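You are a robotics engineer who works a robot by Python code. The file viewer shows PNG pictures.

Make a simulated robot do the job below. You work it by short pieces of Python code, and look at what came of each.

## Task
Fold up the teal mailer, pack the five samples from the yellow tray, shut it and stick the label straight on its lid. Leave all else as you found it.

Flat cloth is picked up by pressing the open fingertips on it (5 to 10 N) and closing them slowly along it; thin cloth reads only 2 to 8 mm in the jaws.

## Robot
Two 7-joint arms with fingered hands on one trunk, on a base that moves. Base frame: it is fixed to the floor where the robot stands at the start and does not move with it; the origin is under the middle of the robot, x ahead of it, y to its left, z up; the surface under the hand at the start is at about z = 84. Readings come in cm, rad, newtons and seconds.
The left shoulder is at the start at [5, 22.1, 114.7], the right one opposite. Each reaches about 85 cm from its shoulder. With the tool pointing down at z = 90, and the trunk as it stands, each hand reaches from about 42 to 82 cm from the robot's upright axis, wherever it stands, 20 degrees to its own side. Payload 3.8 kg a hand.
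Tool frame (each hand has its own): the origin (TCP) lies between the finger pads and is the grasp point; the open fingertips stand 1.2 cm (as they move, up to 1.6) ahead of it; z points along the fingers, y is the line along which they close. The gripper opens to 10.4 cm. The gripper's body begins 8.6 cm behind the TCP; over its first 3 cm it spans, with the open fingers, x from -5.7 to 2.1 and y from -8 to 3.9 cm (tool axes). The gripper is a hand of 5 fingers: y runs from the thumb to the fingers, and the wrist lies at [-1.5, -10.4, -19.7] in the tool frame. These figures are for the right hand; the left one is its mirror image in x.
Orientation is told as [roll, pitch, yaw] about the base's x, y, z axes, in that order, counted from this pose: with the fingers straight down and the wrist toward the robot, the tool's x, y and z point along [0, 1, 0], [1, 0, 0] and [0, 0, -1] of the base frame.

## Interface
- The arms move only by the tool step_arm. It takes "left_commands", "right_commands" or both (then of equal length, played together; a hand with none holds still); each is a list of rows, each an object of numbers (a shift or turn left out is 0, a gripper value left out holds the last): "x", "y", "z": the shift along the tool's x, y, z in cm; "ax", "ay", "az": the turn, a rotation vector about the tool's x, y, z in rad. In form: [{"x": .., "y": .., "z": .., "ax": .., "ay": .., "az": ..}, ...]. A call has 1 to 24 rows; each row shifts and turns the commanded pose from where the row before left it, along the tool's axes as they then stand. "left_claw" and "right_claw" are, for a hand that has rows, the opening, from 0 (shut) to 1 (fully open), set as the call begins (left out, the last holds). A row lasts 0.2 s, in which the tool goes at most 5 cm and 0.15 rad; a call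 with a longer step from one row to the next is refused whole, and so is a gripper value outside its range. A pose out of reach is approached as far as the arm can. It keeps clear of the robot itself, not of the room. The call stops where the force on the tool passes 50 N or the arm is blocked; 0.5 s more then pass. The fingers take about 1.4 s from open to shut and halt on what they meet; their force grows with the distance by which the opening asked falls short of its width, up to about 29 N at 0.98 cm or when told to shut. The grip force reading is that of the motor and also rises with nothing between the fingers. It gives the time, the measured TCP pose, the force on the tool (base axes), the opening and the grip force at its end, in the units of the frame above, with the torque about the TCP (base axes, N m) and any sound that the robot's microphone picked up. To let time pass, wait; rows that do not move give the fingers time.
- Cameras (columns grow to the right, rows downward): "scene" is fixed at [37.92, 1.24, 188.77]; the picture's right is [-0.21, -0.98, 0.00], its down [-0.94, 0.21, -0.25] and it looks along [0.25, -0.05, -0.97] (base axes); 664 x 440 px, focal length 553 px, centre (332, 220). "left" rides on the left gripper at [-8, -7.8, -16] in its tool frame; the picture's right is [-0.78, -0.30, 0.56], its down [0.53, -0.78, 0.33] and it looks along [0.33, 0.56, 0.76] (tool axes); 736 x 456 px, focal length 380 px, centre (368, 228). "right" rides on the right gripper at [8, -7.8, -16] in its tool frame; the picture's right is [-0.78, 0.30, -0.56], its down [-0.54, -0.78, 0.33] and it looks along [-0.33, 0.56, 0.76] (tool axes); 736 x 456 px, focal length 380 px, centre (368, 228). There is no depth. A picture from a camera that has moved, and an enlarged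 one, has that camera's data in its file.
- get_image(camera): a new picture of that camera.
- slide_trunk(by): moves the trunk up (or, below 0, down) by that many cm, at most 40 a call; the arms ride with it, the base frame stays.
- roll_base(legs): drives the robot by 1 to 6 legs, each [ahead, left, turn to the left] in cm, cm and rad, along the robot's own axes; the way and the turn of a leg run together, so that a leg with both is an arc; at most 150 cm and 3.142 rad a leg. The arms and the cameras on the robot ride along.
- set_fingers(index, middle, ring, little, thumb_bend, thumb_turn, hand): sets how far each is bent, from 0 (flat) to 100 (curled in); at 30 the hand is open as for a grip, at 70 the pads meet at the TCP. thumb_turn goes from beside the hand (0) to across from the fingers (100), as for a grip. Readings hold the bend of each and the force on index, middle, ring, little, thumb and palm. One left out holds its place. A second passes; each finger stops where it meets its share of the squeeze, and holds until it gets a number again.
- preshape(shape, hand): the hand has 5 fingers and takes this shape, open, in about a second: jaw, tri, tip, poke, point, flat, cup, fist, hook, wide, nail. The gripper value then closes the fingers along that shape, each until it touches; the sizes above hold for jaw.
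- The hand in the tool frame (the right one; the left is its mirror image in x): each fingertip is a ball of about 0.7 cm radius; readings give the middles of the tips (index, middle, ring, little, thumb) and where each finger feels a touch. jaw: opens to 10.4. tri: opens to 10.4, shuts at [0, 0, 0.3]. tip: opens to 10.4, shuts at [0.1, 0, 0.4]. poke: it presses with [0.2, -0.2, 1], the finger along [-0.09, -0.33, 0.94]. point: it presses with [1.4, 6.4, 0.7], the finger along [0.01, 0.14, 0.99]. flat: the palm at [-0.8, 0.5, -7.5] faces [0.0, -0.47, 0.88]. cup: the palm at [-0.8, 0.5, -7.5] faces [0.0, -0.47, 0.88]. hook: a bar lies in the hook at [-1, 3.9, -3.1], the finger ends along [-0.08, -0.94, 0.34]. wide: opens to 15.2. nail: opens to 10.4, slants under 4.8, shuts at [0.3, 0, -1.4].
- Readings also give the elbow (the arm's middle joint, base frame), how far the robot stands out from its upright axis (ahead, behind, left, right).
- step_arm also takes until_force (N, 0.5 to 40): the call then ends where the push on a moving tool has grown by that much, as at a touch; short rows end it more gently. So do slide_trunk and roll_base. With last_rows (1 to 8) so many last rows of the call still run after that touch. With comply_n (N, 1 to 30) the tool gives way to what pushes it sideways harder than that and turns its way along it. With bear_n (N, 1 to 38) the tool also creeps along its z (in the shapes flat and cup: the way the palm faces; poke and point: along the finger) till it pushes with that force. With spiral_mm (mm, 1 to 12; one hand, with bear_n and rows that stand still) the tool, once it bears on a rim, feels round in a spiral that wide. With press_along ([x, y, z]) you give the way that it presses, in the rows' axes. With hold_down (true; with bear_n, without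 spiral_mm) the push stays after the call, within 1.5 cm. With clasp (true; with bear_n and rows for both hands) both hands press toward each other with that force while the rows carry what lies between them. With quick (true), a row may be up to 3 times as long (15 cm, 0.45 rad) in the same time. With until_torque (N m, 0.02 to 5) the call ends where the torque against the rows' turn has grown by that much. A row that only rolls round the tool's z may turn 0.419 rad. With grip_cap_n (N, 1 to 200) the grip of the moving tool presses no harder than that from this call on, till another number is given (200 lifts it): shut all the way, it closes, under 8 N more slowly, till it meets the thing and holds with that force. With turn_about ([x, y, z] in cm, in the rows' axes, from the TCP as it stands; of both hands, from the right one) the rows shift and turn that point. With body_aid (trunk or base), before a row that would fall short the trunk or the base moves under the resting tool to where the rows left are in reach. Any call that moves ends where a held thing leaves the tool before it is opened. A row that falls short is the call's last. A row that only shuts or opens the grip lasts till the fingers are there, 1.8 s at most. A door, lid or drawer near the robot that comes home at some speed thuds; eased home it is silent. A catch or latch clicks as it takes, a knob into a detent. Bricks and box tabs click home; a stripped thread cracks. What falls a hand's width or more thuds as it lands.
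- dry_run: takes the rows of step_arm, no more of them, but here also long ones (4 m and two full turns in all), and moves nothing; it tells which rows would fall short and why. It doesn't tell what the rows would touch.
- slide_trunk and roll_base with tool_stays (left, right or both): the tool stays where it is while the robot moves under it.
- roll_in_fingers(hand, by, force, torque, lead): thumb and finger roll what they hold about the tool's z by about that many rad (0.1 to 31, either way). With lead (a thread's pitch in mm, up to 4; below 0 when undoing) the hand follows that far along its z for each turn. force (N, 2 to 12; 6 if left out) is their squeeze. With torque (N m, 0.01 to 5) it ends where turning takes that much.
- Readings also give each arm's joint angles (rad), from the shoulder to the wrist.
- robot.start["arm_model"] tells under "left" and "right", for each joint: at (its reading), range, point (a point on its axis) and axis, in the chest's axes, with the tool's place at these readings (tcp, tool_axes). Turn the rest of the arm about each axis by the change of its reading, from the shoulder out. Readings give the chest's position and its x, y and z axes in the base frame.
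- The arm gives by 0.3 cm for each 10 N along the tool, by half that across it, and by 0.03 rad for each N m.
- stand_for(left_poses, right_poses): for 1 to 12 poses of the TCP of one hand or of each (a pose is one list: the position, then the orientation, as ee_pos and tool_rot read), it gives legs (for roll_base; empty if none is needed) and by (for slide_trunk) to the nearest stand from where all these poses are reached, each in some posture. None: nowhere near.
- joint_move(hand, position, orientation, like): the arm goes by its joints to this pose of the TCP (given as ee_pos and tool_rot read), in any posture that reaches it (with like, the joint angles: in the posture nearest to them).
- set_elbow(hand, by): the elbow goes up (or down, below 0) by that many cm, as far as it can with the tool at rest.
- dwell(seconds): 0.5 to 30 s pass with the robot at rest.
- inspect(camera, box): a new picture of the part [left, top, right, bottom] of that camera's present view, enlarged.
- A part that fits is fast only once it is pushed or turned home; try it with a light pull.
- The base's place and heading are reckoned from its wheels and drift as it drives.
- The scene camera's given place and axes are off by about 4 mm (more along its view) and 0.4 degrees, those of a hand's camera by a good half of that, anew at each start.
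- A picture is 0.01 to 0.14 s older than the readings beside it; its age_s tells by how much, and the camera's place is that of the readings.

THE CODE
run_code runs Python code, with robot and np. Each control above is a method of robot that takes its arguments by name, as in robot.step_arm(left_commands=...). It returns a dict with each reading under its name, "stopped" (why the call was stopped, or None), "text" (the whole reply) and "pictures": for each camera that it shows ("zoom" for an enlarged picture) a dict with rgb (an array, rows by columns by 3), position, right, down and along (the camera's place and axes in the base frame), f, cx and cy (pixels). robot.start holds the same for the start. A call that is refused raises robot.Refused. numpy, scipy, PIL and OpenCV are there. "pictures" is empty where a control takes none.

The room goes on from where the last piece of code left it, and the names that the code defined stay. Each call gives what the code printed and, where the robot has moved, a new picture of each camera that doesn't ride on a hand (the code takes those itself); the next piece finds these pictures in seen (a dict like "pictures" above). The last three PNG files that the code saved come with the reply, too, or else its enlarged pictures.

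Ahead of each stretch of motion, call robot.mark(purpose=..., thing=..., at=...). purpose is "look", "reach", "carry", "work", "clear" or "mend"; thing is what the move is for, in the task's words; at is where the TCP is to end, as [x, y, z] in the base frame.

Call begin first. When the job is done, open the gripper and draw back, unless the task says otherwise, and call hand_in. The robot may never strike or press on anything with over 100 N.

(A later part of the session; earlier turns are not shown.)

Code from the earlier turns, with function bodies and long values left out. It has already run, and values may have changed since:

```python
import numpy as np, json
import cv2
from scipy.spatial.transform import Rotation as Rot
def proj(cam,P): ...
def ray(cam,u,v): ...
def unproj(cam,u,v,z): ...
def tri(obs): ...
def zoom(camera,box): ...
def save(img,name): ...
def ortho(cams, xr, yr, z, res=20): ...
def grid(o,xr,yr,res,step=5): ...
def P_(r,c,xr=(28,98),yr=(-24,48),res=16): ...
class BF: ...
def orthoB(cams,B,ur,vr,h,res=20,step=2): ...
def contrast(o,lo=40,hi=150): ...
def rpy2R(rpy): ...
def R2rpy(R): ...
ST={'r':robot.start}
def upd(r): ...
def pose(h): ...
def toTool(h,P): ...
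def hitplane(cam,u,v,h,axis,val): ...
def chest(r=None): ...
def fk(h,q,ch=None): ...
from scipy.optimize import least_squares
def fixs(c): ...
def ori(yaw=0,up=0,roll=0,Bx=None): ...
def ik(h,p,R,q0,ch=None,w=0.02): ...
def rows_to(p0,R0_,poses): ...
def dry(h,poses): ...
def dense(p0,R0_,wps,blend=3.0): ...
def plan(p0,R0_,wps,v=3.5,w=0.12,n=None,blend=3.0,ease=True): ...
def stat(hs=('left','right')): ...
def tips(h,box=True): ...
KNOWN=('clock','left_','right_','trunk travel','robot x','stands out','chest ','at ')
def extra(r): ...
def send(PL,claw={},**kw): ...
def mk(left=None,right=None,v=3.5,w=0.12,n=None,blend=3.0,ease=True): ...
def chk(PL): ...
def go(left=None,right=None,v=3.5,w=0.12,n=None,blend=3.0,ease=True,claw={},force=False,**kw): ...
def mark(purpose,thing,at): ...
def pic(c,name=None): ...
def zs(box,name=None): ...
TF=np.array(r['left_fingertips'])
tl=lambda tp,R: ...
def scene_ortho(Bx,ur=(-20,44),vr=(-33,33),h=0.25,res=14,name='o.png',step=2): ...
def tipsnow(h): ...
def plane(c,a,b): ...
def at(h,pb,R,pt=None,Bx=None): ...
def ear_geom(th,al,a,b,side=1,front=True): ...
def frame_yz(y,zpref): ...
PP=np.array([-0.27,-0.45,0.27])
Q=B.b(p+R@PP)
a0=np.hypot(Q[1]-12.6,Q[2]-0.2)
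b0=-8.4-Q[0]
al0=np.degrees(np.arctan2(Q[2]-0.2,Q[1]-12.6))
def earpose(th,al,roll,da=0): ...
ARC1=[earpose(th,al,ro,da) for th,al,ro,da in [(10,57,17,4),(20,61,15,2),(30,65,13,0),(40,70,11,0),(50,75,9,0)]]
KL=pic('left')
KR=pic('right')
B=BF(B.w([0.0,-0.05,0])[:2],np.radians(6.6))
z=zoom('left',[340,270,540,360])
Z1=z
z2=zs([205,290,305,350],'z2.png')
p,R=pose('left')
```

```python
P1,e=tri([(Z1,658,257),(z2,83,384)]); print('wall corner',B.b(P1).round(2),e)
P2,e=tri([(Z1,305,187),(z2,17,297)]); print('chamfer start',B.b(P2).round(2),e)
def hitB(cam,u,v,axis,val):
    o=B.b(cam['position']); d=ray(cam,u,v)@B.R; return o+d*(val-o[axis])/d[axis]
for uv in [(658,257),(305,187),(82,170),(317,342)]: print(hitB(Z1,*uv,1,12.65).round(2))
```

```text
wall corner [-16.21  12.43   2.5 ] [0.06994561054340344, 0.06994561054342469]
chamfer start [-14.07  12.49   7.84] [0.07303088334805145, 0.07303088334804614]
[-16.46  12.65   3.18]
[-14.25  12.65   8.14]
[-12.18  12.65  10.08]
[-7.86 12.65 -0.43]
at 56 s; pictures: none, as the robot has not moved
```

```python
a0,b0=6.63,5.65; PP=np.array([-0.13,-0.48,0.27])
p,R=pose('left')
mark('work','teal mailer',earpose(55,90,6)[0])
send({'left':plan(p,R,[earpose(16,90,10,-10)],v=0.5,w=0.06,n=3)},claw={'left':0},grip_cap_n=25)
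p,R=pose('right'); R2=R@Rot.from_rotvec([np.radians(0.8),0,0]).as_matrix()
send({'right':plan(p,R,[(p,R2)],n=2)+[(p,R2)]*4},bear_n=24,hold_down=True)
stat()
go(left=[earpose(th,90,ro,da) for th,ro,da in [(25,10,-5),(35,9,0),(45,8,0),(55,6,0)]],v=0.7,w=0.06,blend=1)
stat(); KL=pic('left','l.png'); T=scene_ortho(B,ur=(-22,18),vr=(-33,33),res=16); pic('right','r.png')
```

```text
> left_touch: [[-0.16, -0.16, 0.2], -, -, -, [-0.15, -0.48, 0.35]]
  > right_touch: [-, [-0.71, 6.2, 1.19], -, -, [0.51, -6.04, 0.88]]
  > left joints allow a turn about the tool's z of: [2.443, -2.618]
left n 7 err [ 0.16 -0.1  -0.03] 0.004
  > left_mean force: [-0.17, 1.05, -8.17]
  > left_touch: [[-0.2, -0.3, 0.19], -, -, -, [-0.18, -0.65, 0.26]]
  > right_mean force: [2.14, -0.3, 22.65]
  > right_touch: [-, [-0.93, 5.96, 1.23], -, -, [0.36, -6.21, 0.83]]
  > right joints allow a turn about the tool's z of: [1.745, -0.524]
right n 6 err [ 0.06  0.16 -0.17] 0.009
L tcp [49.82 20.02 92.28] box [-11.88  12.02   8.28] rpy [ 10.1  -9.9 -80.7] F [1.0, 0.1, -9.5] w 0.11 ff [20.3, 0.0, 0.0, 0.1, 21.0, 0.0] q [0.56, 0.54, -0.04, 1.83, 1.32, -1.64, -1.0]
R tcp [62.39  7.39 85.31] box [-0.85 -1.98  1.31] rpy [-0.1 -1.5 57.1] F [2.6, -1.6, 25.2] w 9.3 ff [0.0, 10.2, 0.0, 0.0, 14.9, 0.0] q [1.3, 0.14, -1.16, 1.01, 1.22, -0.98, -0.28]
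  > left_touch: [[-0.19, -0.29, 0.24], -, -, -, [-0.22, -0.56, 0.27]]
  > right_touch: [-, [-0.78, 6.35, 1.13], -, -, [0.27, -5.88, 0.82]]
  > left joints allow a turn about the tool's z of: [2.094, -2.967]
left n 10 err [0.05 0.19 0.24] 0.005
L tcp [55.6  20.98 93.15] box [-6.03 12.3   9.15] rpy [  5.9   0.2 -83.5] F [-4.4, 0.6, -7.5] w 0.07 ff [20.6, 0.0, 0.0, 0.0, 21.5, 0.0] q [0.9, 0.5, -0.26, 1.48, 1.23, -1.76, -1.06]
R tcp [62.49  7.46 85.51] box [-0.74 -1.92  1.51] rpy [-0.3 -1.2 57. ] F [7.7, 2.5, 21.2] w 9.3 ff [0.0, 5.1, 0.0, 0.0, 16.7, 0.1] q [1.31, 0.13, -1.16, 1.0, 1.22, -0.98, -0.28]
at 65 s; pictures: scene, l.png, o.png, r.png
```

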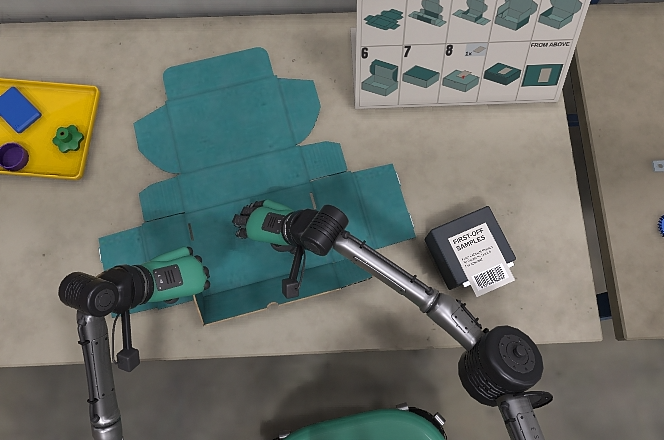

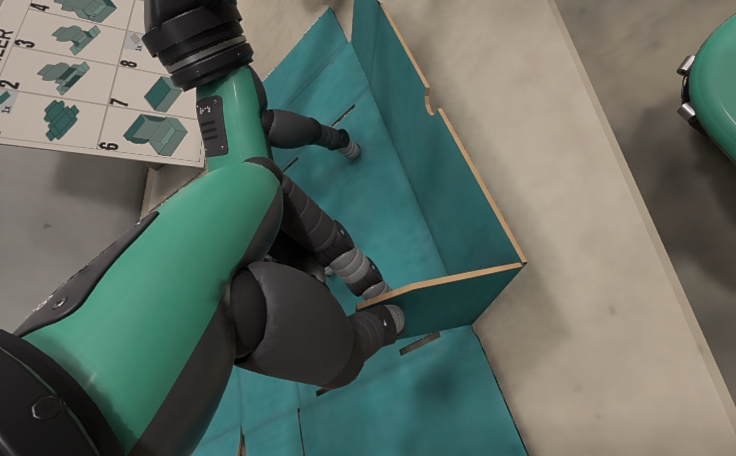

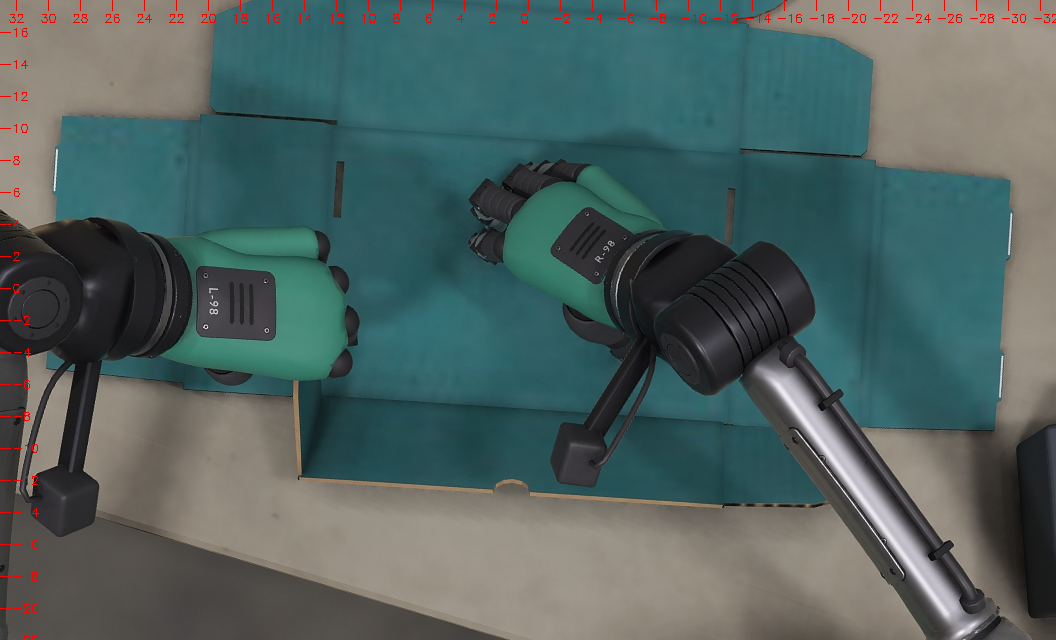

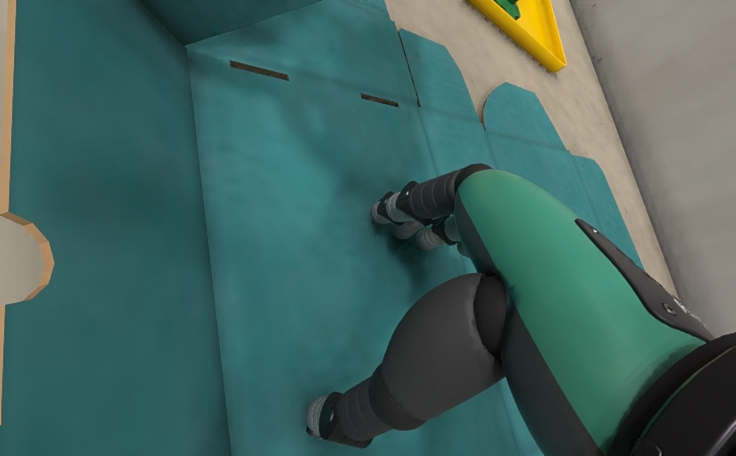

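```python
B=BF(B.w([0.8,-0.4,0])[:2],np.radians(2.9))
KR=pic('right'); KL=pic('left')
o=np.hstack([orthoB(T,B,(-16,16),(-16,22),0.25,14),orthoB([KR],B,(-16,16),(-16,22),0.25,14)]); save(o,'o.png')
p,R=pose('left'); Q=B.b(p+R@np.array([-0.2,-0.43,0.25])); print(Q, np.hypot(Q[0]+8.4,Q[2]-0.2))
for uv in [(523,263),(474,325),(409,287),(357,305)]: print(hitB(KL,*uv,1,12.65).round(2))
print(hitB(KR,187,46,1,12.5),hitB(KL,474,325,2,0.2),hitB(KR,187,46,2,0.3))
```

```text
[-7.83841418 12.65630377  8.88248351] 8.700626327020004
[-14.08  12.65   4.52]
[-7.63 12.65 -2.46]
[-9.72 12.65  8.99]
[-7.34 12.65 10.19]
[-8.17233346 12.5         0.73716564] [-8.6478899  13.32386639  0.2       ] [-8.0493422  12.92836576  0.3       ]
at 67 s; pictures: o.png
```

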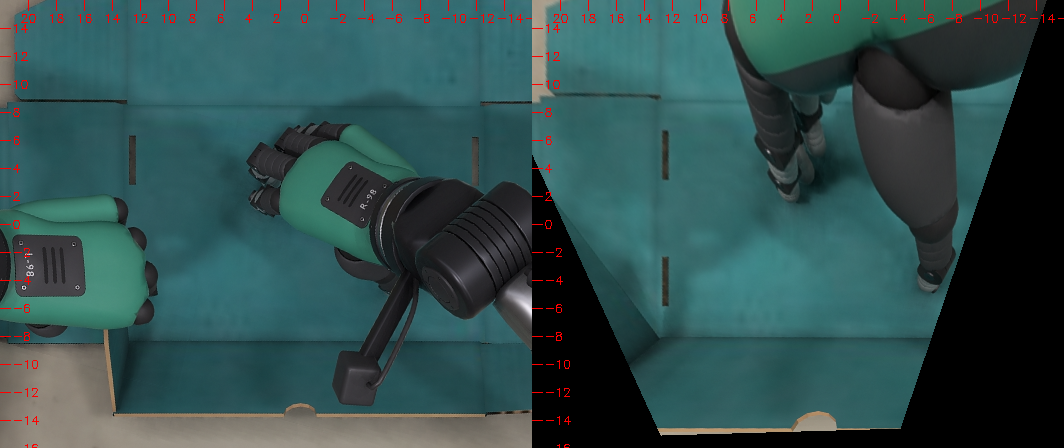

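```python
def cmdoff(h):
    d=np.median(tipsnow(h)-tips(h,False),axis=0)
    return d if np.linalg.norm(d)<1.2 else np.zeros(3)
print(cmdoff('left'),cmdoff('right'))
def send(PL,claw={},**kw):
    n=len(next(iter(PL.values()))); rows={}
    for h in PL:
        p,R=pose(h); off=np.zeros(3) if ('bear_n' in kw or kw.pop('raw',False)) else cmdoff(h)
        off=np.where(np.abs(off)>0.08,off,0)
        k=min(n,3); rows[h]=rows_to(p+off,R,[(P+off*max(0,1-(i+1)/k),Q) for i,(P,Q) in enumerate(PL[h])])
    k=int(np.ceil(n/24)); m=int(np.ceil(n/k))
    for i in range(0,n,m):
        a={h+'_commands':rows[h][i:i+m] for h in PL}
        if i==0: a.update({h+'_claw':c for h,c in claw.items()})
        r=upd(robot.step_arm(**a,**kw)); extra(r)
        if r['stopped']: print('STOPPED',r['stopped']); break
    for h in PL:
        p,R=pose(h); print(h,'n',n,'err',(p-PL[h][-1][0]).round(2),round(Rot.from_matrix(R.T@PL[h][-1][1]).magnitude(),3))
    return r
def extra(r):
    for l in r['text'].split('\n'):
        if l and 'joints allow' not in l and (not l.startswith(KNOWN) or 'touch' in l or 'mean' in l): print('  >',l[:400])
a0,b0=6.25,5.35; PP=np.array([-0.2,-0.43,0.25])
mark('work','teal mailer',earpose(88,90,0)[0])
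go(left=[earpose(th,90,ro) for th,ro in [(48,6),(58,5),(68,3),(78,2),(86,0)]],v=0.7,w=0.06,blend=1)
stat(); KL=pic('left','l.png'); T=scene_ortho(B,ur=(-18,18),vr=(-25,25),res=18); KR=pic('right','r.png')
```

```text
[ 0.04133825 -0.30066208 -0.07914844] [0. 0. 0.]
  > left_touch: [[-0.22, -0.34, 0.28], -, -, -, [-0.03, -0.59, 0.2]]
  > right_touch: [-, [-0.9, 6.15, 1.21], -, -, [0.28, -5.94, 0.87]]
left n 10 err [-0.1   0.09  0.67] 0.004
L tcp [60.8  21.27 90.89] box [-2.43 12.26  6.89] rpy [  0.2   0.1 -86.9] F [-3.8, -0.6, 3.4] w 0.02 ff [22.7, 0.1, 0.1, 0.1, 22.4, 0.0] q [1.16, 0.38, -0.36, 0.95, 1.19, -1.76, -1.29]
R tcp [62.46  7.51 85.39] box [-1.47 -1.56  1.39] rpy [-0.2 -0.9 57.3] F [6.1, 2.3, 22.7] w 9.28 ff [0.1, 5.0, 0.0, 0.0, 18.1, 0.0] q [1.31, 0.13, -1.16, 0.99, 1.22, -0.99, -0.28]
at 73 s; pictures: scene, l.png, o.png, r.png
```

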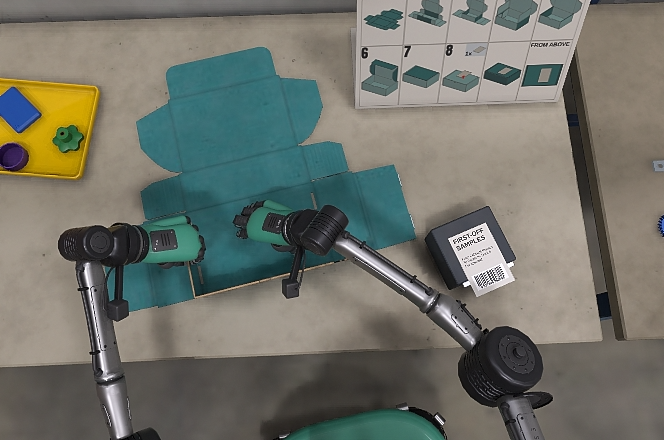

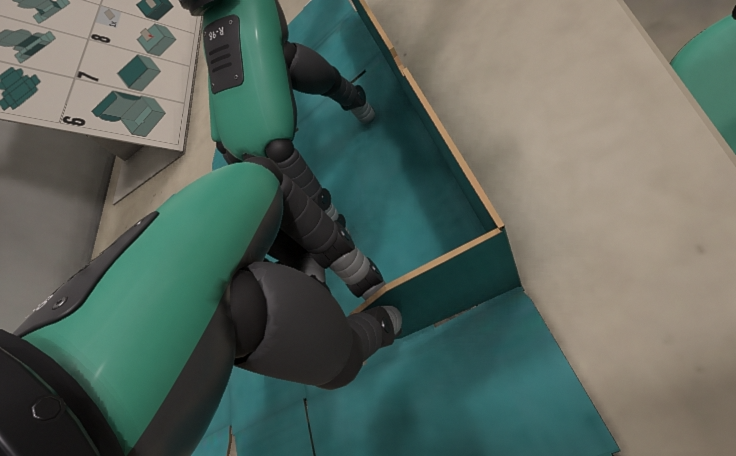

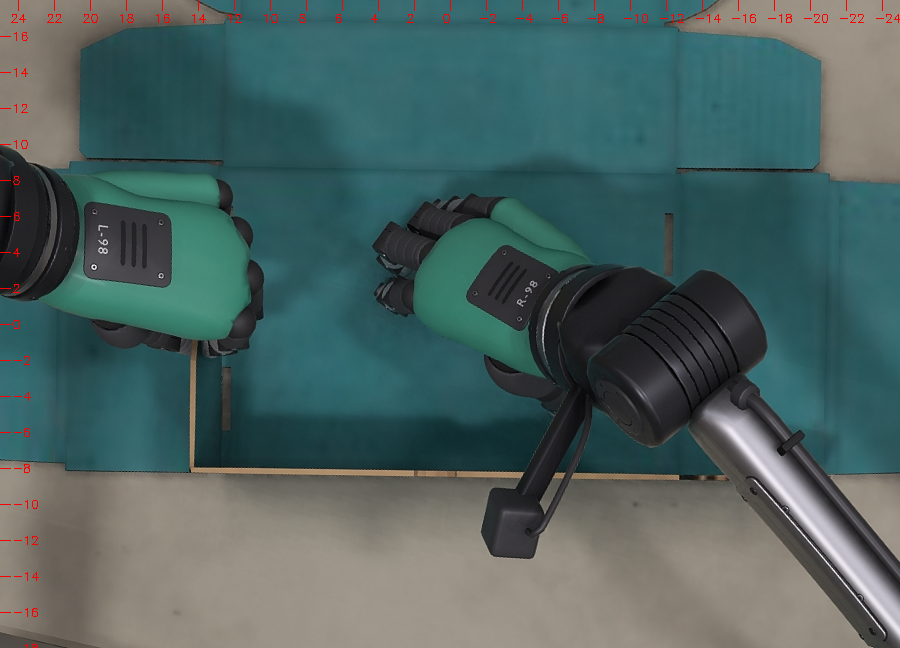

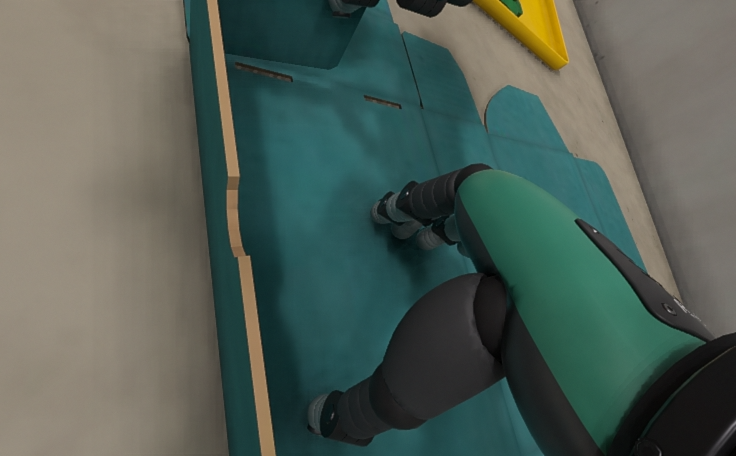

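```python
def cmdoff(h):
    p,R=pose(h); F=np.array(ST['r'][h+'_force'],float)
    if np.linalg.norm(F)<2.0: return np.zeros(3)
    return -R@((R.T@F)*np.array([0.02,0.02,0.035]))
def send(PL,claw={},raw=False,**kw):
    n=len(next(iter(PL.values()))); rows={}
    for h in PL:
        p,R=pose(h); off=np.zeros(3) if ('bear_n' in kw or raw) else cmdoff(h)
        k=min(n,3); rows[h]=rows_to(p+off,R,[(P+off*max(0,1-(i+1)/k),Q) for i,(P,Q) in enumerate(PL[h])])
    k=int(np.ceil(n/24)); m=int(np.ceil(n/k))
    for i in range(0,n,m):
        a={h+'_commands':rows[h][i:i+m] for h in PL}
        if i==0: a.update({h+'_claw':c for h,c in claw.items()})
        r=upd(robot.step_arm(**a,**kw)); extra(r)
        if r['stopped']: print('STOPPED',r['stopped']); break
    for h in PL:
        p,R=pose(h); print(h,'n',n,'err',(p-PL[h][-1][0]).round(2),round(Rot.from_matrix(R.T@PL[h][-1][1]).magnitude(),3))
    return r
B=BF(B.w([0.15,0.05,0])[:2],np.radians(2.0))
PP=np.array([-0.13,-0.46,0.24]); a0,b0=6.38,5.45
W=[earpose(th,al,0,da) for th,al,da in [(86,93,0),(88,102,-4),(88,114,-10),(88,125,-16)]]
print(dry('left',W))
mark('work','teal mailer',W[-1][0])
go(left=W,v=0.7,w=0.06,blend=1,raw=True)
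stat(); print(ST['r']['left_moment']); KL=pic('left','l.png'); T=scene_ortho(B,ur=(-18,18),vr=(-25,25),res=18); KR=pic('right','r.png')
```

```text
every row is in reach
  > left_touch: [[-0.22, -0.33, 0.15], -, -, -, [-0.02, -0.58, 0.21]]
  > right_touch: [-, [-0.83, 6.26, 1.12], -, -, [0.16, -5.92, 0.9]]
left n 8 err [ 0.11  0.08 -0.06] 0.003
L tcp [60.42 17.62 90.  ] box [-3.28  8.54  6.  ] rpy [   0.2    0.7 -107. ] F [-2.8, 2.2, 3.0] w 0.01 ff [22.3, 0.1, 0.0, 0.0, 22.8, 0.0] q [1.3, 0.26, -0.46, 0.7, 1.19, -1.86, -1.62]
R tcp [62.42  7.51 85.35] box [-1.63 -1.64  1.35] rpy [-0.5 -0.7 57.5] F [5.4, 3.7, 23.3] w 9.2 ff [0.1, 3.4, 0.1, 0.1, 19.8, 0.1] q [1.31, 0.13, -1.16, 0.99, 1.22, -0.99, -0.29]
[0.03, 0.1, 0.04]
at 79 s; pictures: scene, l.png, o.png, r.png
```

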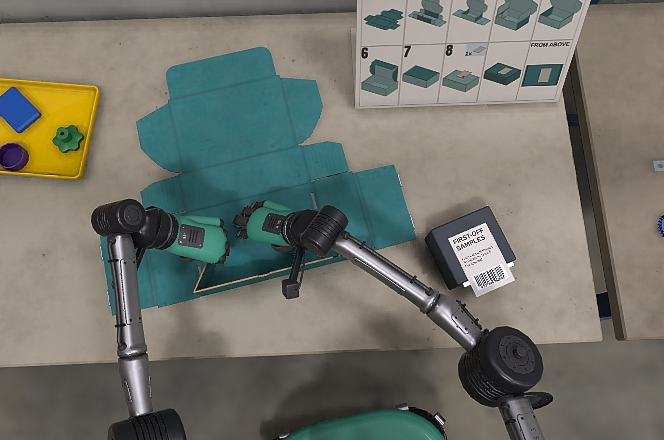

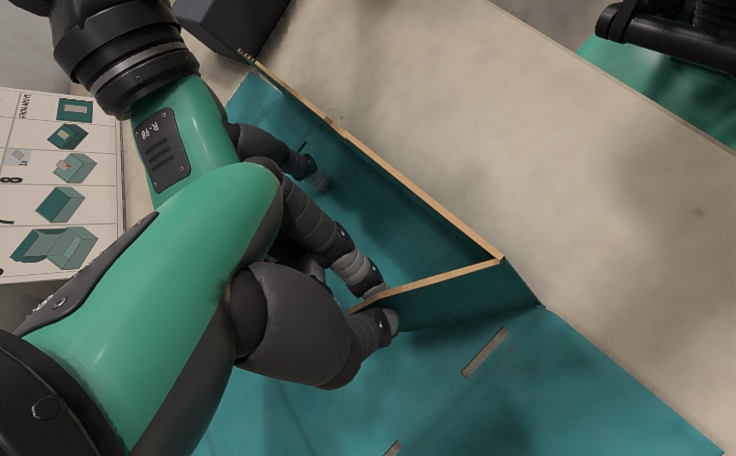

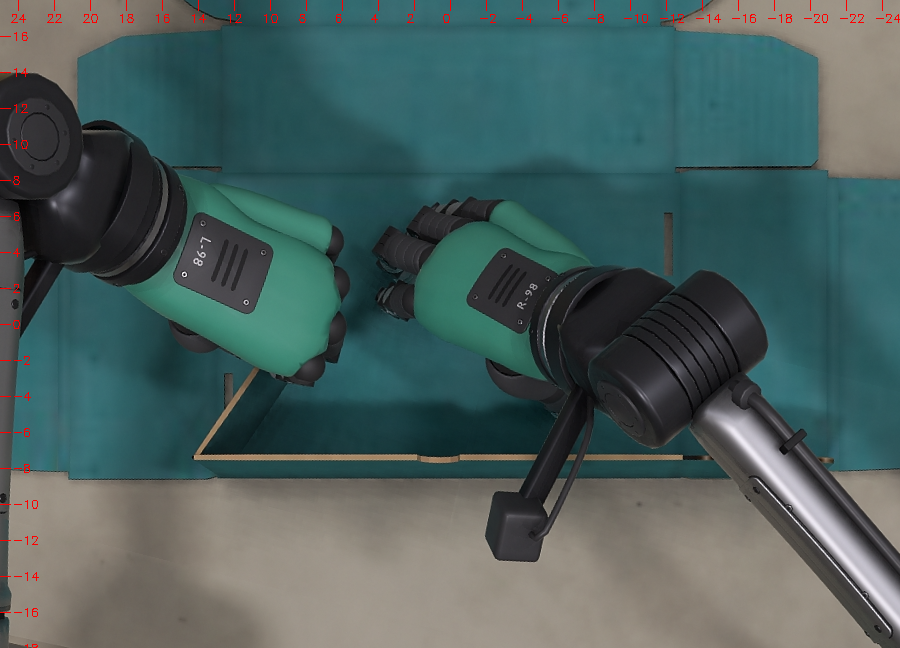

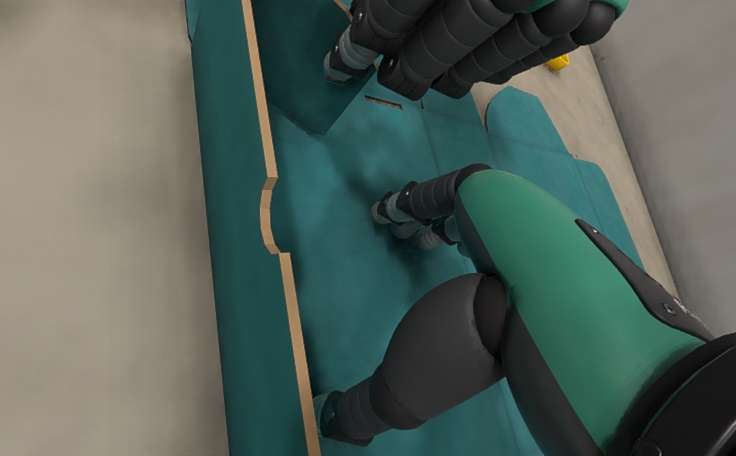

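```python
p,R=pose('left')
Wl=[(p+B.d([-0.3,1.0,1.2]),R),(p+B.d([-1.0,4.0,8.5]),ori(-92,0)),(B.w([-1,25,17]),ori(-70,0))]
mark('clear','teal mailer',Wl[-1][0])
PL=mk(left=Wl,v=2.5,blend=2); PL['left']=[(p,R)]*2+PL['left']; print(chk(PL))
send(PL,claw={'left':0.7},grip_cap_n=200)
stat(); T=scene_ortho(B,ur=(-18,18),vr=(-25,25),res=18); KR=pic('right','r.png'); KL=pic('left','l.png')
```

```text
True
  > right_touch: [-, [-0.79, 6.2, 1.1], -, -, [0.31, -5.93, 0.92]]
left n 12 err [-0.13 -0.08 -0.7 ] 0.01
L tcp [ 61.99  34.07 100.3 ] box [-1.14 24.92 16.3 ] rpy [ -0.5  -0.2 -67.8] F [0.0, 0.6, 0.2] w 7.11 ff [0.0, 0.0, 0.0, 0.1, 0.1, 0.1] q [1.37, 0.56, -0.33, 0.81, 1.2, -1.8, -1.16]
R tcp [62.51  7.48 85.37] box [-1.54 -1.67  1.37] rpy [-0.3 -1.1 57.2] F [5.4, 2.6, 25.5] w 9.28 ff [0.0, 4.3, 0.0, 0.1, 20.1, 0.0] q [1.31, 0.13, -1.16, 1.0, 1.22, -0.99, -0.28]
at 86 s; pictures: scene, o.png, r.png, l.png
```

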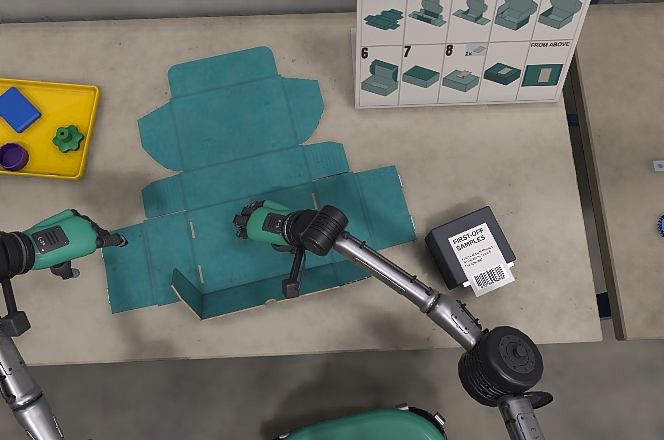

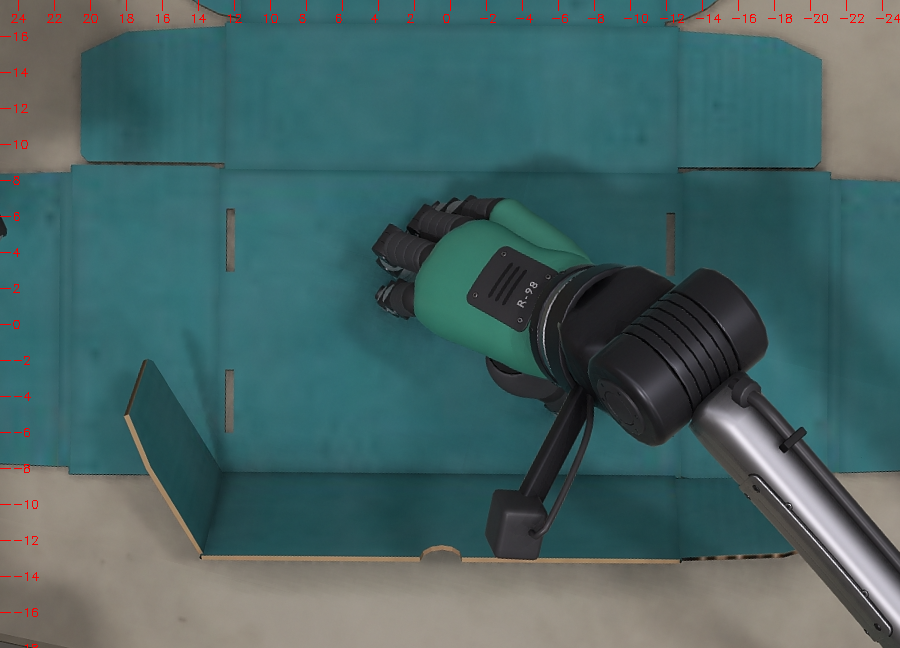

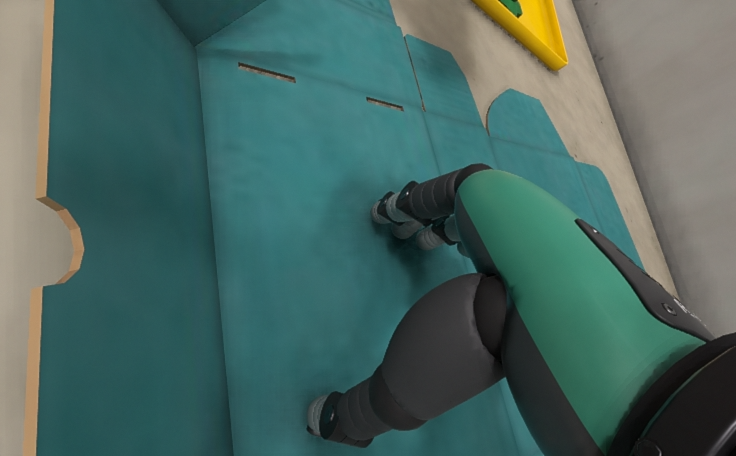

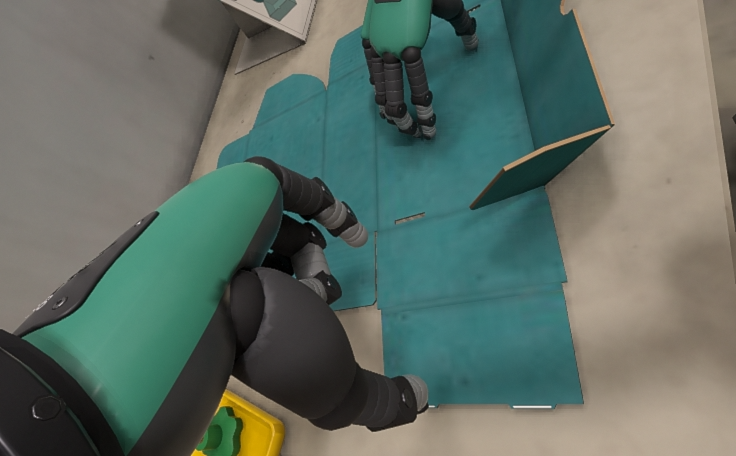

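```python
B=BF(B.w([0.15,0.0,0])[:2],np.radians(1.7)); print(B.c)
B3=BF((57.5,12.0),np.radians(14))
def P6(p,R): return [float(x) for x in p]+[float(x) for x in R2rpy(R)]
def backpt(th,s,v,off=0.85):
    t=np.radians(th); return np.array([8.4+s*np.cos(t)+off*np.sin(t),v,0.2+s*np.sin(t)-off*np.cos(t)])
KL_=[at('left',backpt(th,s,v),ori(yaw,up,0,B3),Bx=B3) for th,s,v,yaw,up in [(7,14,14.5,-55,-6),(45,14,14.5,-70,0),(90,13,14,-90,0),(110,7,10.5,-100,0),(165,6.5,9,-90,-20)]]
KL_+= [(B3.w([0,12.6,3.5]),ori(-90,0,0,B3)),at('left',[-7,27,-1.5],ori(-50,-8,0,B3),Bx=B3)]
TFR=TF*[-1,1,1]
KR_=[at('right',[-3,-1,1],ori(15,-3,0,B3),pt=TFR[1],Bx=B3),(B3.w([-11,-3,17]),ori(0,27,0,B3)),(B3.w([-8.4,-3,5.5]),ori(0,0,35,B3))]
print(robot.stand_for(left_poses=[P6(*k) for k in KL_],right_poses=[P6(*k) for k in KR_])['text'])
c,C=chest()
for dx in [0,6,10]:
    print(dx,[ (round(e,1),round(q[3],2),round(q[5],2)) for q,e in [ik('left',*k,ST['r']['left_joint angles'],(c+[dx,0,0],C)) for k in KL_]])
    print('  ',[ (round(e,1),round(q[3],2),round(q[5],2)) for q,e in [ik('right',*k,ST['r']['right_joint angles'],(c+[dx,0,0],C)) for k in KR_]])
print(c,C)
```

```text
[64.14481861  9.20784704 84.        ]
legs: [[7.5, 7.5, 0.0], [0.0, 0.0, -0.262]]
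by: 0.0
0 [(np.float64(1.3), np.float64(0.19), np.float64(-1.17)), (np.float64(1.4), np.float64(0.19), np.float64(-1.4)), (np.float64(0.0), np.float64(0.46), np.float64(-1.77)), (np.float64(0.1), np.float64(0.19), np.float64(-1.69)), (np.float64(0.0), np.float64(1.24), np.float64(-1.76)), (np.float64(0.0), np.float64(1.43), np.float64(-1.65)), (np.float64(0.0), np.float64(1.95), np.float64(-1.39))]
   [(np.float64(0.0), np.float64(1.89), np.float64(-1.39)), (np.float64(0.0), np.float64(2.18), np.float64(-1.6)), (np.float64(0.0), np.float64(1.85), np.float64(-1.12))]
6 [(np.float64(0.0), np.float64(0.86), np.float64(-1.38)), (np.float64(0.0), np.float64(0.84), np.float64(-1.59)), (np.float64(0.0), np.float64(1.07), np.float64(-1.85)), (np.float64(0.0), np.float64(1.03), np.float64(-1.82)), (np.float64(0.0), np.float64(1.57), np.float64(-1.78)), (np.float64(0.0), np.float64(1.72), np.float64(-1.66)), (np.float64(0.0), np.float64(2.1), np.float64(-0.6))]
   [(np.float64(0.0), np.float64(2.08), np.float64(-1.48)), (np.float64(0.0), np.float64(2.34), np.float64(-1.77)), (np.float64(0.0), np.float64(2.08), np.float64(-1.21))]
10 [(np.float64(0.0), np.float64(1.15), np.float64(-1.44)), (np.float64(0.0), np.float64(1.13), np.float64(-1.62)), (np.float64(0.0), np.float64(1.31), np.float64(-1.85)), (np.float64(0.0), np.float64(1.28), np.float64(-1.79)), (np.float64(0.0), np.float64(1.75), np.float64(-1.69)), (np.float64(0.0), np.float64(1.89), np.float64(-1.63)), (np.float64(0.0), np.float64(2.18), np.float64(-0.59))]
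   [(np.float64(0.0), np.float64(2.19), np.float64(-1.56)), (np.float64(0.0), np.float64(2.43), np.float64(-1.91)), (np.float64(0.0), np.float64(2.21), np.float64(-1.22))]
[ 8.3000e-01 -2.0000e-02  1.1533e+02] [[ 9.904e-01 -1.000e-04  1.383e-01]
 [ 0.000e+00  1.000e+00  2.000e-04]
 [-1.383e-01 -2.000e-04  9.904e-01]]
at 88 s; pictures: scene
```

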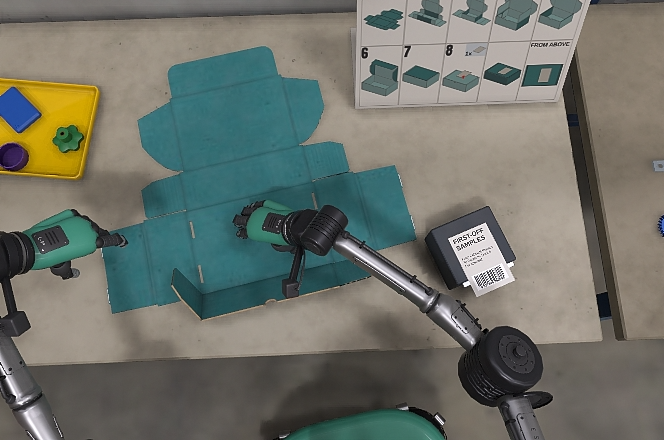

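```python
def wallpt(th,b,v): t=np.radians(th); return np.array([-8.4-b*np.cos(t),v,0.2+b*np.sin(t)])
Rg=ori(0,35); G=B.w(wallpt(48.5,5.4,-3.6)); pre=G-Rg[:,2]*5.5
p,R=pose('right')
mark('reach','teal mailer',G)
PL=mk(right=[(p+[0,0,2.5],R),(p+[-3,0,10],ori(35,10)),(pre+[0,0,2.0],ori(5,32)),(pre,Rg)],v=3,blend=3); print(chk(PL))
send({'right':PL['right'][:2]}); send({'right':PL['right'][2:]},claw={'right':0.38})
upd(robot.preshape(shape='point',hand='left')); print(ST['r']['left_fingertips'],ST['r']['left_bend'])
upd(robot.set_fingers(hand='left',index=0)); print(ST['r']['left_fingertips'],ST['r']['left_bend'])
r=upd(robot.roll_base(legs=[[7,0,0]],tool_stays='right')); extra(r); print(r['robot x, y, heading'],r['chest position'])
stat(); print(ST['r']['left_fingertips'],ST['r']['left_bend'])
T=scene_ortho(B,ur=(-24,18),vr=(-25,35),res=16); KR=pic('right','r.png'); KL=pic('left','l.png')
```

```text
True
right n 2 err [-0.12 -0.41 -0.62] 0.005
right n 10 err [0.3  0.02 0.04] 0.01
[[-1.41, 6.67, -0.23], [0.96, -0.78, -5.25], [2.53, -1.03, -5.91], [3.73, -1.01, -6.13], [-1.83, 3.33, -2.71]] [26.0, 96.0, 98.0, 96.0, 99.0, 60.0]
[[-1.11, 9.29, -2.18], [1.0, -0.67, -5.66], [2.44, -1.01, -6.11], [3.84, -0.97, -6.62], [-1.8, 3.08, -2.66]] [1.0, 100.0, 99.0, 99.0, 99.0, 87.0]
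[6.61, -0.17, 0.002] [7.73, 0.0, 115.42]
L tcp [ 68.69  34.01 100.38] box [ 5.28 24.66 16.38] rpy [ -0.5  -0.2 -68. ] F [-0.2, -0.8, 0.6] w 5.1 ff [0.0, 0.1, 0.1, 0.0, 0.0, 0.0] q [1.36, 0.57, -0.32, 0.83, 1.21, -1.8, -1.15]
R tcp [48.77  5.05 92.85] box [-15.49  -3.7    8.85] rpy [  0.5 -34.7   1.7] F [-1.1, -0.2, 0.1] w 3.92 ff [0.0, 0.0, 0.0, 0.0, 0.0, 0.0] q [0.98, 0.34, -1.48, 2.23, -0.39, -1.8, 1.36]
[[-1.19, 9.6, -2.55], [1.0, -0.67, -5.66], [2.44, -1.01, -6.11], [3.84, -0.97, -6.62], [-1.8, 3.08, -2.66]] [0.0, 100.0, 99.0, 99.0, 99.0, 87.0]
at 97 s; pictures: scene, o.png, r.png, l.png
```

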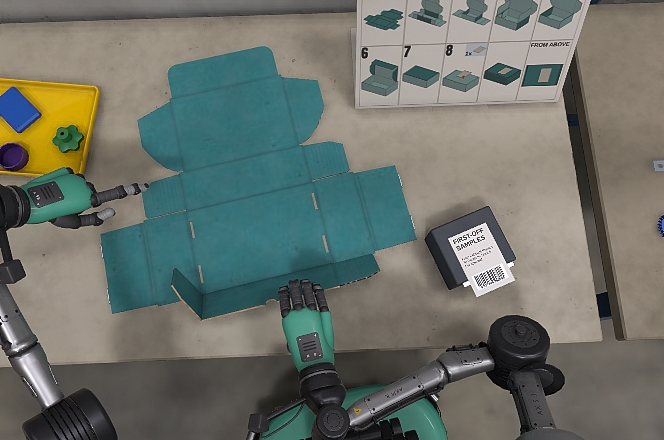

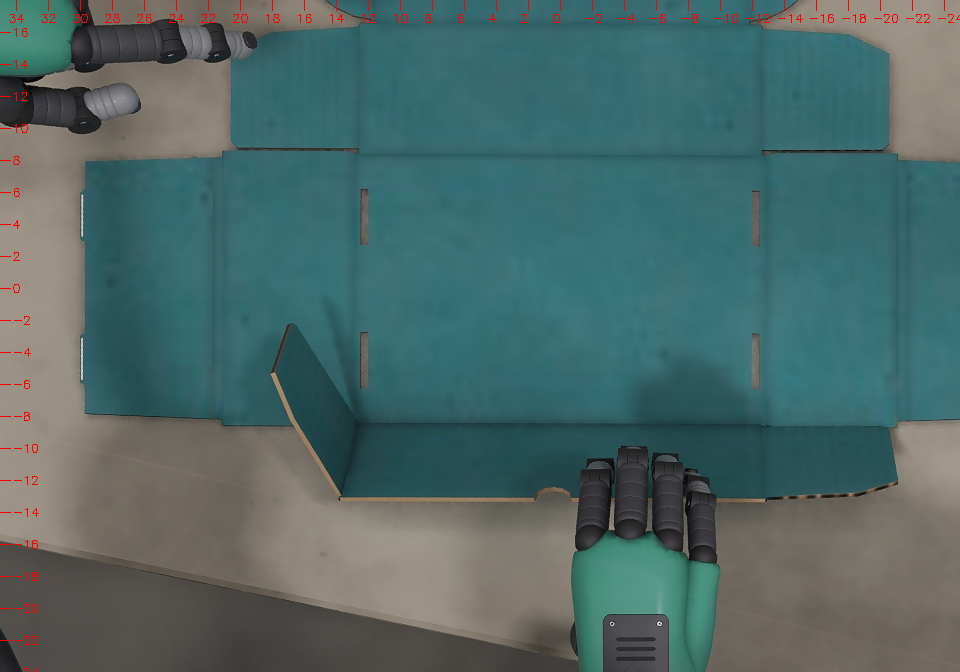

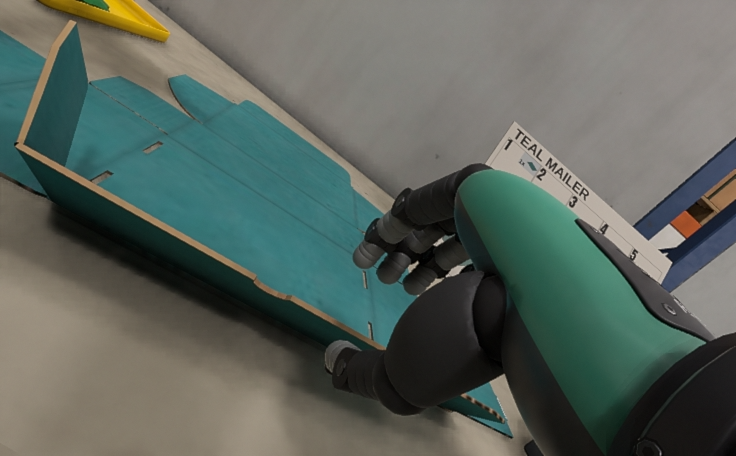

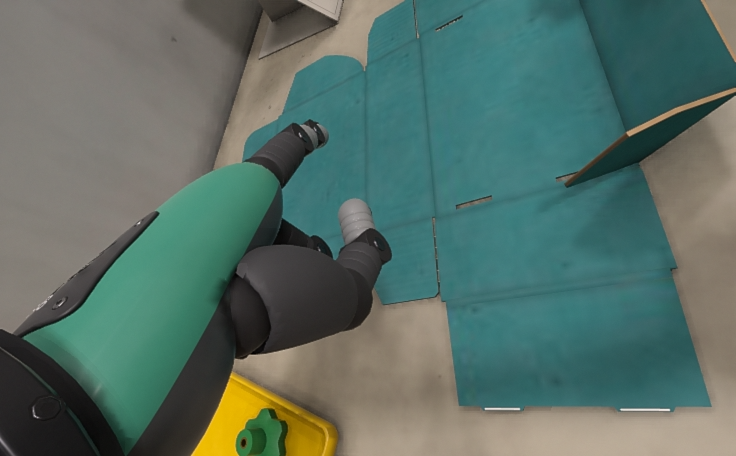

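```python
G=B.w(wallpt(47,5.4,-3.8)); Rg=ori(0,37)
go(right=[(G,Rg)],v=1.6)
p,R=pose('right'); send({'right':[(p,R)]*2},claw={'right':0},grip_cap_n=200)
stat(['right'])
g1=(B3.w([-9.3,-3.8,17.7]),ori(0,28,0,B3))
Lr=at('left',[19,24,7],ori(-58,-6,0,B3),Bx=B3)
mark('carry','teal mailer',g1[0])
PL=mk(right=[(G+[-1.0,0.3,4.5],ori(2,34)),g1],left=[Lr],v=1.5,w=0.05,blend=3); print(chk(PL)); send(PL)
stat(); KS=pic('scene'); KR=pic('right','r.png'); KL=pic('left','l.png')
```

```text
right n 5 err [ 0.19  0.01 -0.15] 0.004
  > left_mean force: [0.08, -0.11, 0.12]
  > right_mean force: [-0.11, 0.02, 0.11]
  > right_touch: [[0.62, -0.1, 0.57], [-1.1, -0.07, 0.34], [-2.75, -0.15, 0.17], [-4.29, -0.23, -1.05], [-0.04, -0.45, 0.12]]
right n 2 err [0.01 0.01 0.05] 0.005
R tcp [52.38  5.07 88.05] box [-11.88  -3.79   4.05] rpy [ -0.1 -37.    1.8] F [-0.5, 0.4, 1.0] w 0.01 ff [17.5, 4.6, 4.9, 1.4, 28.0, 0.0] q [0.96, 0.37, -1.53, 2.07, -0.46, -1.65, 1.47]
True
  > right_touch: [[0.91, 0.16, 0.47], [-0.93, -0.15, 0.16], [-2.58, -0.55, -0.02], -, [0.06, -0.41, 0.31]]
left n 14 err [ 0.06 -0.02 -0.08] 0.007
right n 14 err [0.08 0.06 0.16] 0.004
L tcp [63.85 47.57 89.45] box [ 0.84 38.35  5.45] rpy [  0.1   5.8 -44.3] F [0.7, 0.8, 0.9] w 5.1 ff [0.1, 0.1, 0.0, 0.0, 0.1, 0.1] q [0.96, 0.81, -0.18, 1.0, 1.17, -1.58, -1.01]
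R tcp [ 49.48   6.12 101.86] box [-14.75  -2.65  17.86] rpy [  0.2 -27.9  13.9] F [-0.7, -0.7, -1.4] w 0.01 ff [19.3, 3.9, 2.5, 0.1, 26.1, 0.0] q [1.11, 0.33, -1.18, 2.34, 0.07, -1.76, 1.12]
at 104 s; pictures: scene, r.png, l.png
```

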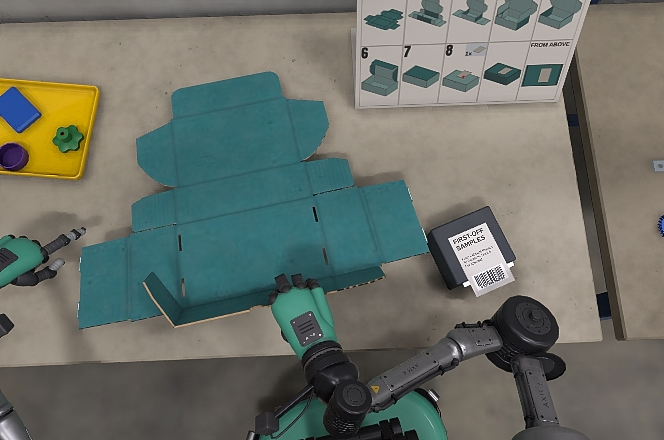

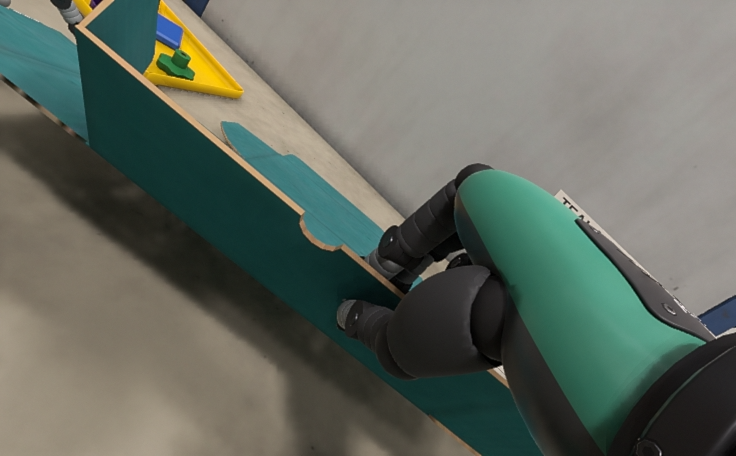

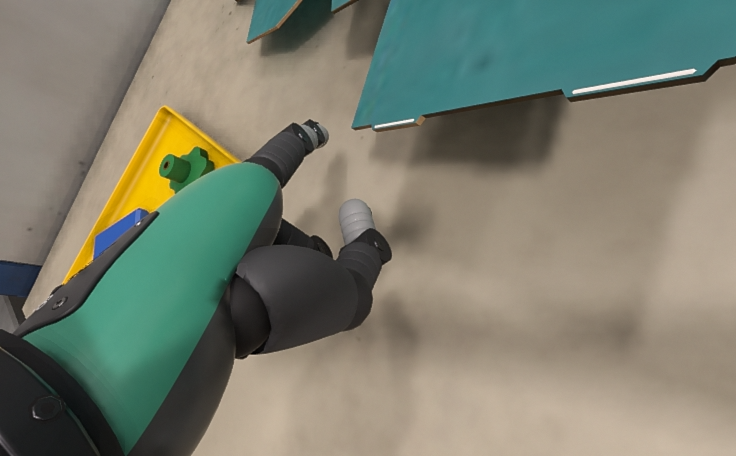

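```python
DEF=dict(x=58.,y=11.,z=84.2,yaw=1.,pitch=0.,roll=0.,front=47.,back=0.,lid=0.,tuck=0.,efL=64.,efR=0.,ebL=0.,ebR=0.,dL=0.,dR=0.,sL=0.,s1L=0.,s2L=0.,sR=0.,s1R=0.,s2R=0.)
def model(q):
    rd=np.radians; Rb=Rot.from_euler('xyz',[rd(q['roll']),rd(q['pitch']),rd(q['yaw'])]).as_matrix(); o=np.array([q['x'],q['y'],q['z']])
    U,V,H=Rb.T; P={}
    def fold(e,n,a): a=rd(a); return np.cos(a)*e+np.sin(a)*n,-np.sin(a)*e+np.cos(a)*n
    def poly(O,e1,e2,pts): return np.array([O+a*e1+b*e2 for a,b in pts])
    P['base']=poly(o,U,V,[(-8.4,12.85),(8.4,12.85),(8.4,-12.85),(-8.4,-12.85)])
    EAR=[(0,0.35),(7.7,0.35),(8,0.7),(8,6.35),(5.45,7.6),(0,7.9)]
    for nm,s,hh in (('front',-1,8.1),('back',1,8.2)):
        O=o+s*8.4*U; e,n=fold(s*U,H,q[nm]); P[nm]=poly(O,e,V,[(0,12.6),(hh,12.6),(hh,-12.6),(0,-12.6)])
        for sd,t in (('L',1),('R',-1)):
            ea,_=fold(t*V,n,q['e'+nm[0]+sd]); P['e'+nm[0]+sd]=poly(O+t*12.6*V,ea,e,EAR)
    O=O+8.2*e; e,n=fold(e,n,q['lid']); P['lid']=poly(O,e,V,[(0,11.8),(16.5,11.8),(16.5,-11.8),(0,-11.8)])
    for sd,t in (('L',1),('R',-1)):
        ea,_=fold(t*V,n,q['d'+sd]); P['d'+sd]=poly(O+t*11.8*V,e,ea,[(0.3,0),(0.5,1.2),(1.1,2.4),(2.7,4.3),(4.8,5.9),(7.3,7.2),(13.3,7.2),(15.9,0)])
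    O=O+16.5*e; e,n=fold(e,n,q['tuck']); P['tuck']=poly(O,e,V,[(0,11.3),(5.6,11.3),(7,10.7),(7.6,9.3),(7.6,-9.3),(7,-10.7),(5.6,-11.3),(0,-11.3)])
    for sd,t in (('L',1),('R',-1)):
        O=o+t*12.85*V; e,n=fold(t*V,H,q['s'+sd]); P['s'+sd]=poly(O,e,U,[(0,-8.55),(8.2,-8.55),(8.2,8.55),(0,8.55)])
        O=O+8.2*e; e,n=fold(e,n,q['s1'+sd]); P['sp'+sd]=poly(O,e,U,[(0,-8.2),(0.65,-8.2),(0.65,8.2),(0,8.2)])
        O=O+0.65*e; e,n=fold(e,n,q['s2'+sd]); P['in'+sd]=poly(O,e,U,[(0,-8.2),(7.95,-7.9),(7.95,7.9),(0,8.2)])
        for k,s in (('f',-1),('b',1)):
            P['tab'+k+sd]=poly(O,e,U,[(7.95,s*2.95),(8.25,s*3.1),(8.25,s*5.9),(7.95,s*6.05)])
            P['slot'+k+sd]=poly(o,t*V,U,[(12.0,s*2.75),(12.45,s*2.75),(12.45,s*6.2),(12.0,s*6.2)])
    return P
def draw(cam,q,name=None,col=(255,60,60),scale=1,only=None):
    im=cv2.resize(cam['rgb'],None,fx=scale,fy=scale,interpolation=cv2.INTER_CUBIC) if scale!=1 else cam['rgb'].copy()
    for k,X in model(q).items():
        if only and k not in only: continue
        for a,b in zip(X,np.roll(X,-1,0)):
            S=np.linspace(a,b,12); ok=((S-cam['position'])@cam['along'])>2
            if ok.sum()<2: continue
            uv=(proj(cam,S[ok])*scale-0.5); uv=np.clip(uv,-5000,5000)
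            cv2.polylines(im,[(uv*16).astype(np.int32)],False,col,1,cv2.LINE_AA,4)
    if name: save(im,name)
    return im
def fit(q,free,obs,prior=0.02,extra_res=None):
    q=dict(q); x0=np.array([q[k] for k in free],float)
    def f(x):
        qq=dict(q); qq.update(zip(free,x)); M=model(qq); r=[]
        for cam,pn,i,u,v in obs:
            X=M[pn][i]; d=np.linalg.norm(X-cam['position']); r+=list((proj(cam,X)-[u,v])*d/cam['f'])
        return np.r_[r,prior*0.1*(x-x0),extra_res(qq,M) if extra_res else []]
    s=least_squares(f,x0); q.update(zip(free,[float(a) for a in s.x]))
    print({k:round(q[k],2) for k in free},'res cm',np.abs(s.fun[:2*len(obs)]).reshape(-1,2).max(1).round(2)); return q
Za=zs([65,130,255,340],'z1.png'); Zb=zs([110,55,350,215],'z2.png'); Zc=zoom('left',[220,0,440,140]); save(Zc['rgb'],'z3.png')
```

```text
at 104 s; pictures: z1.png, z2.png, z3.png
```

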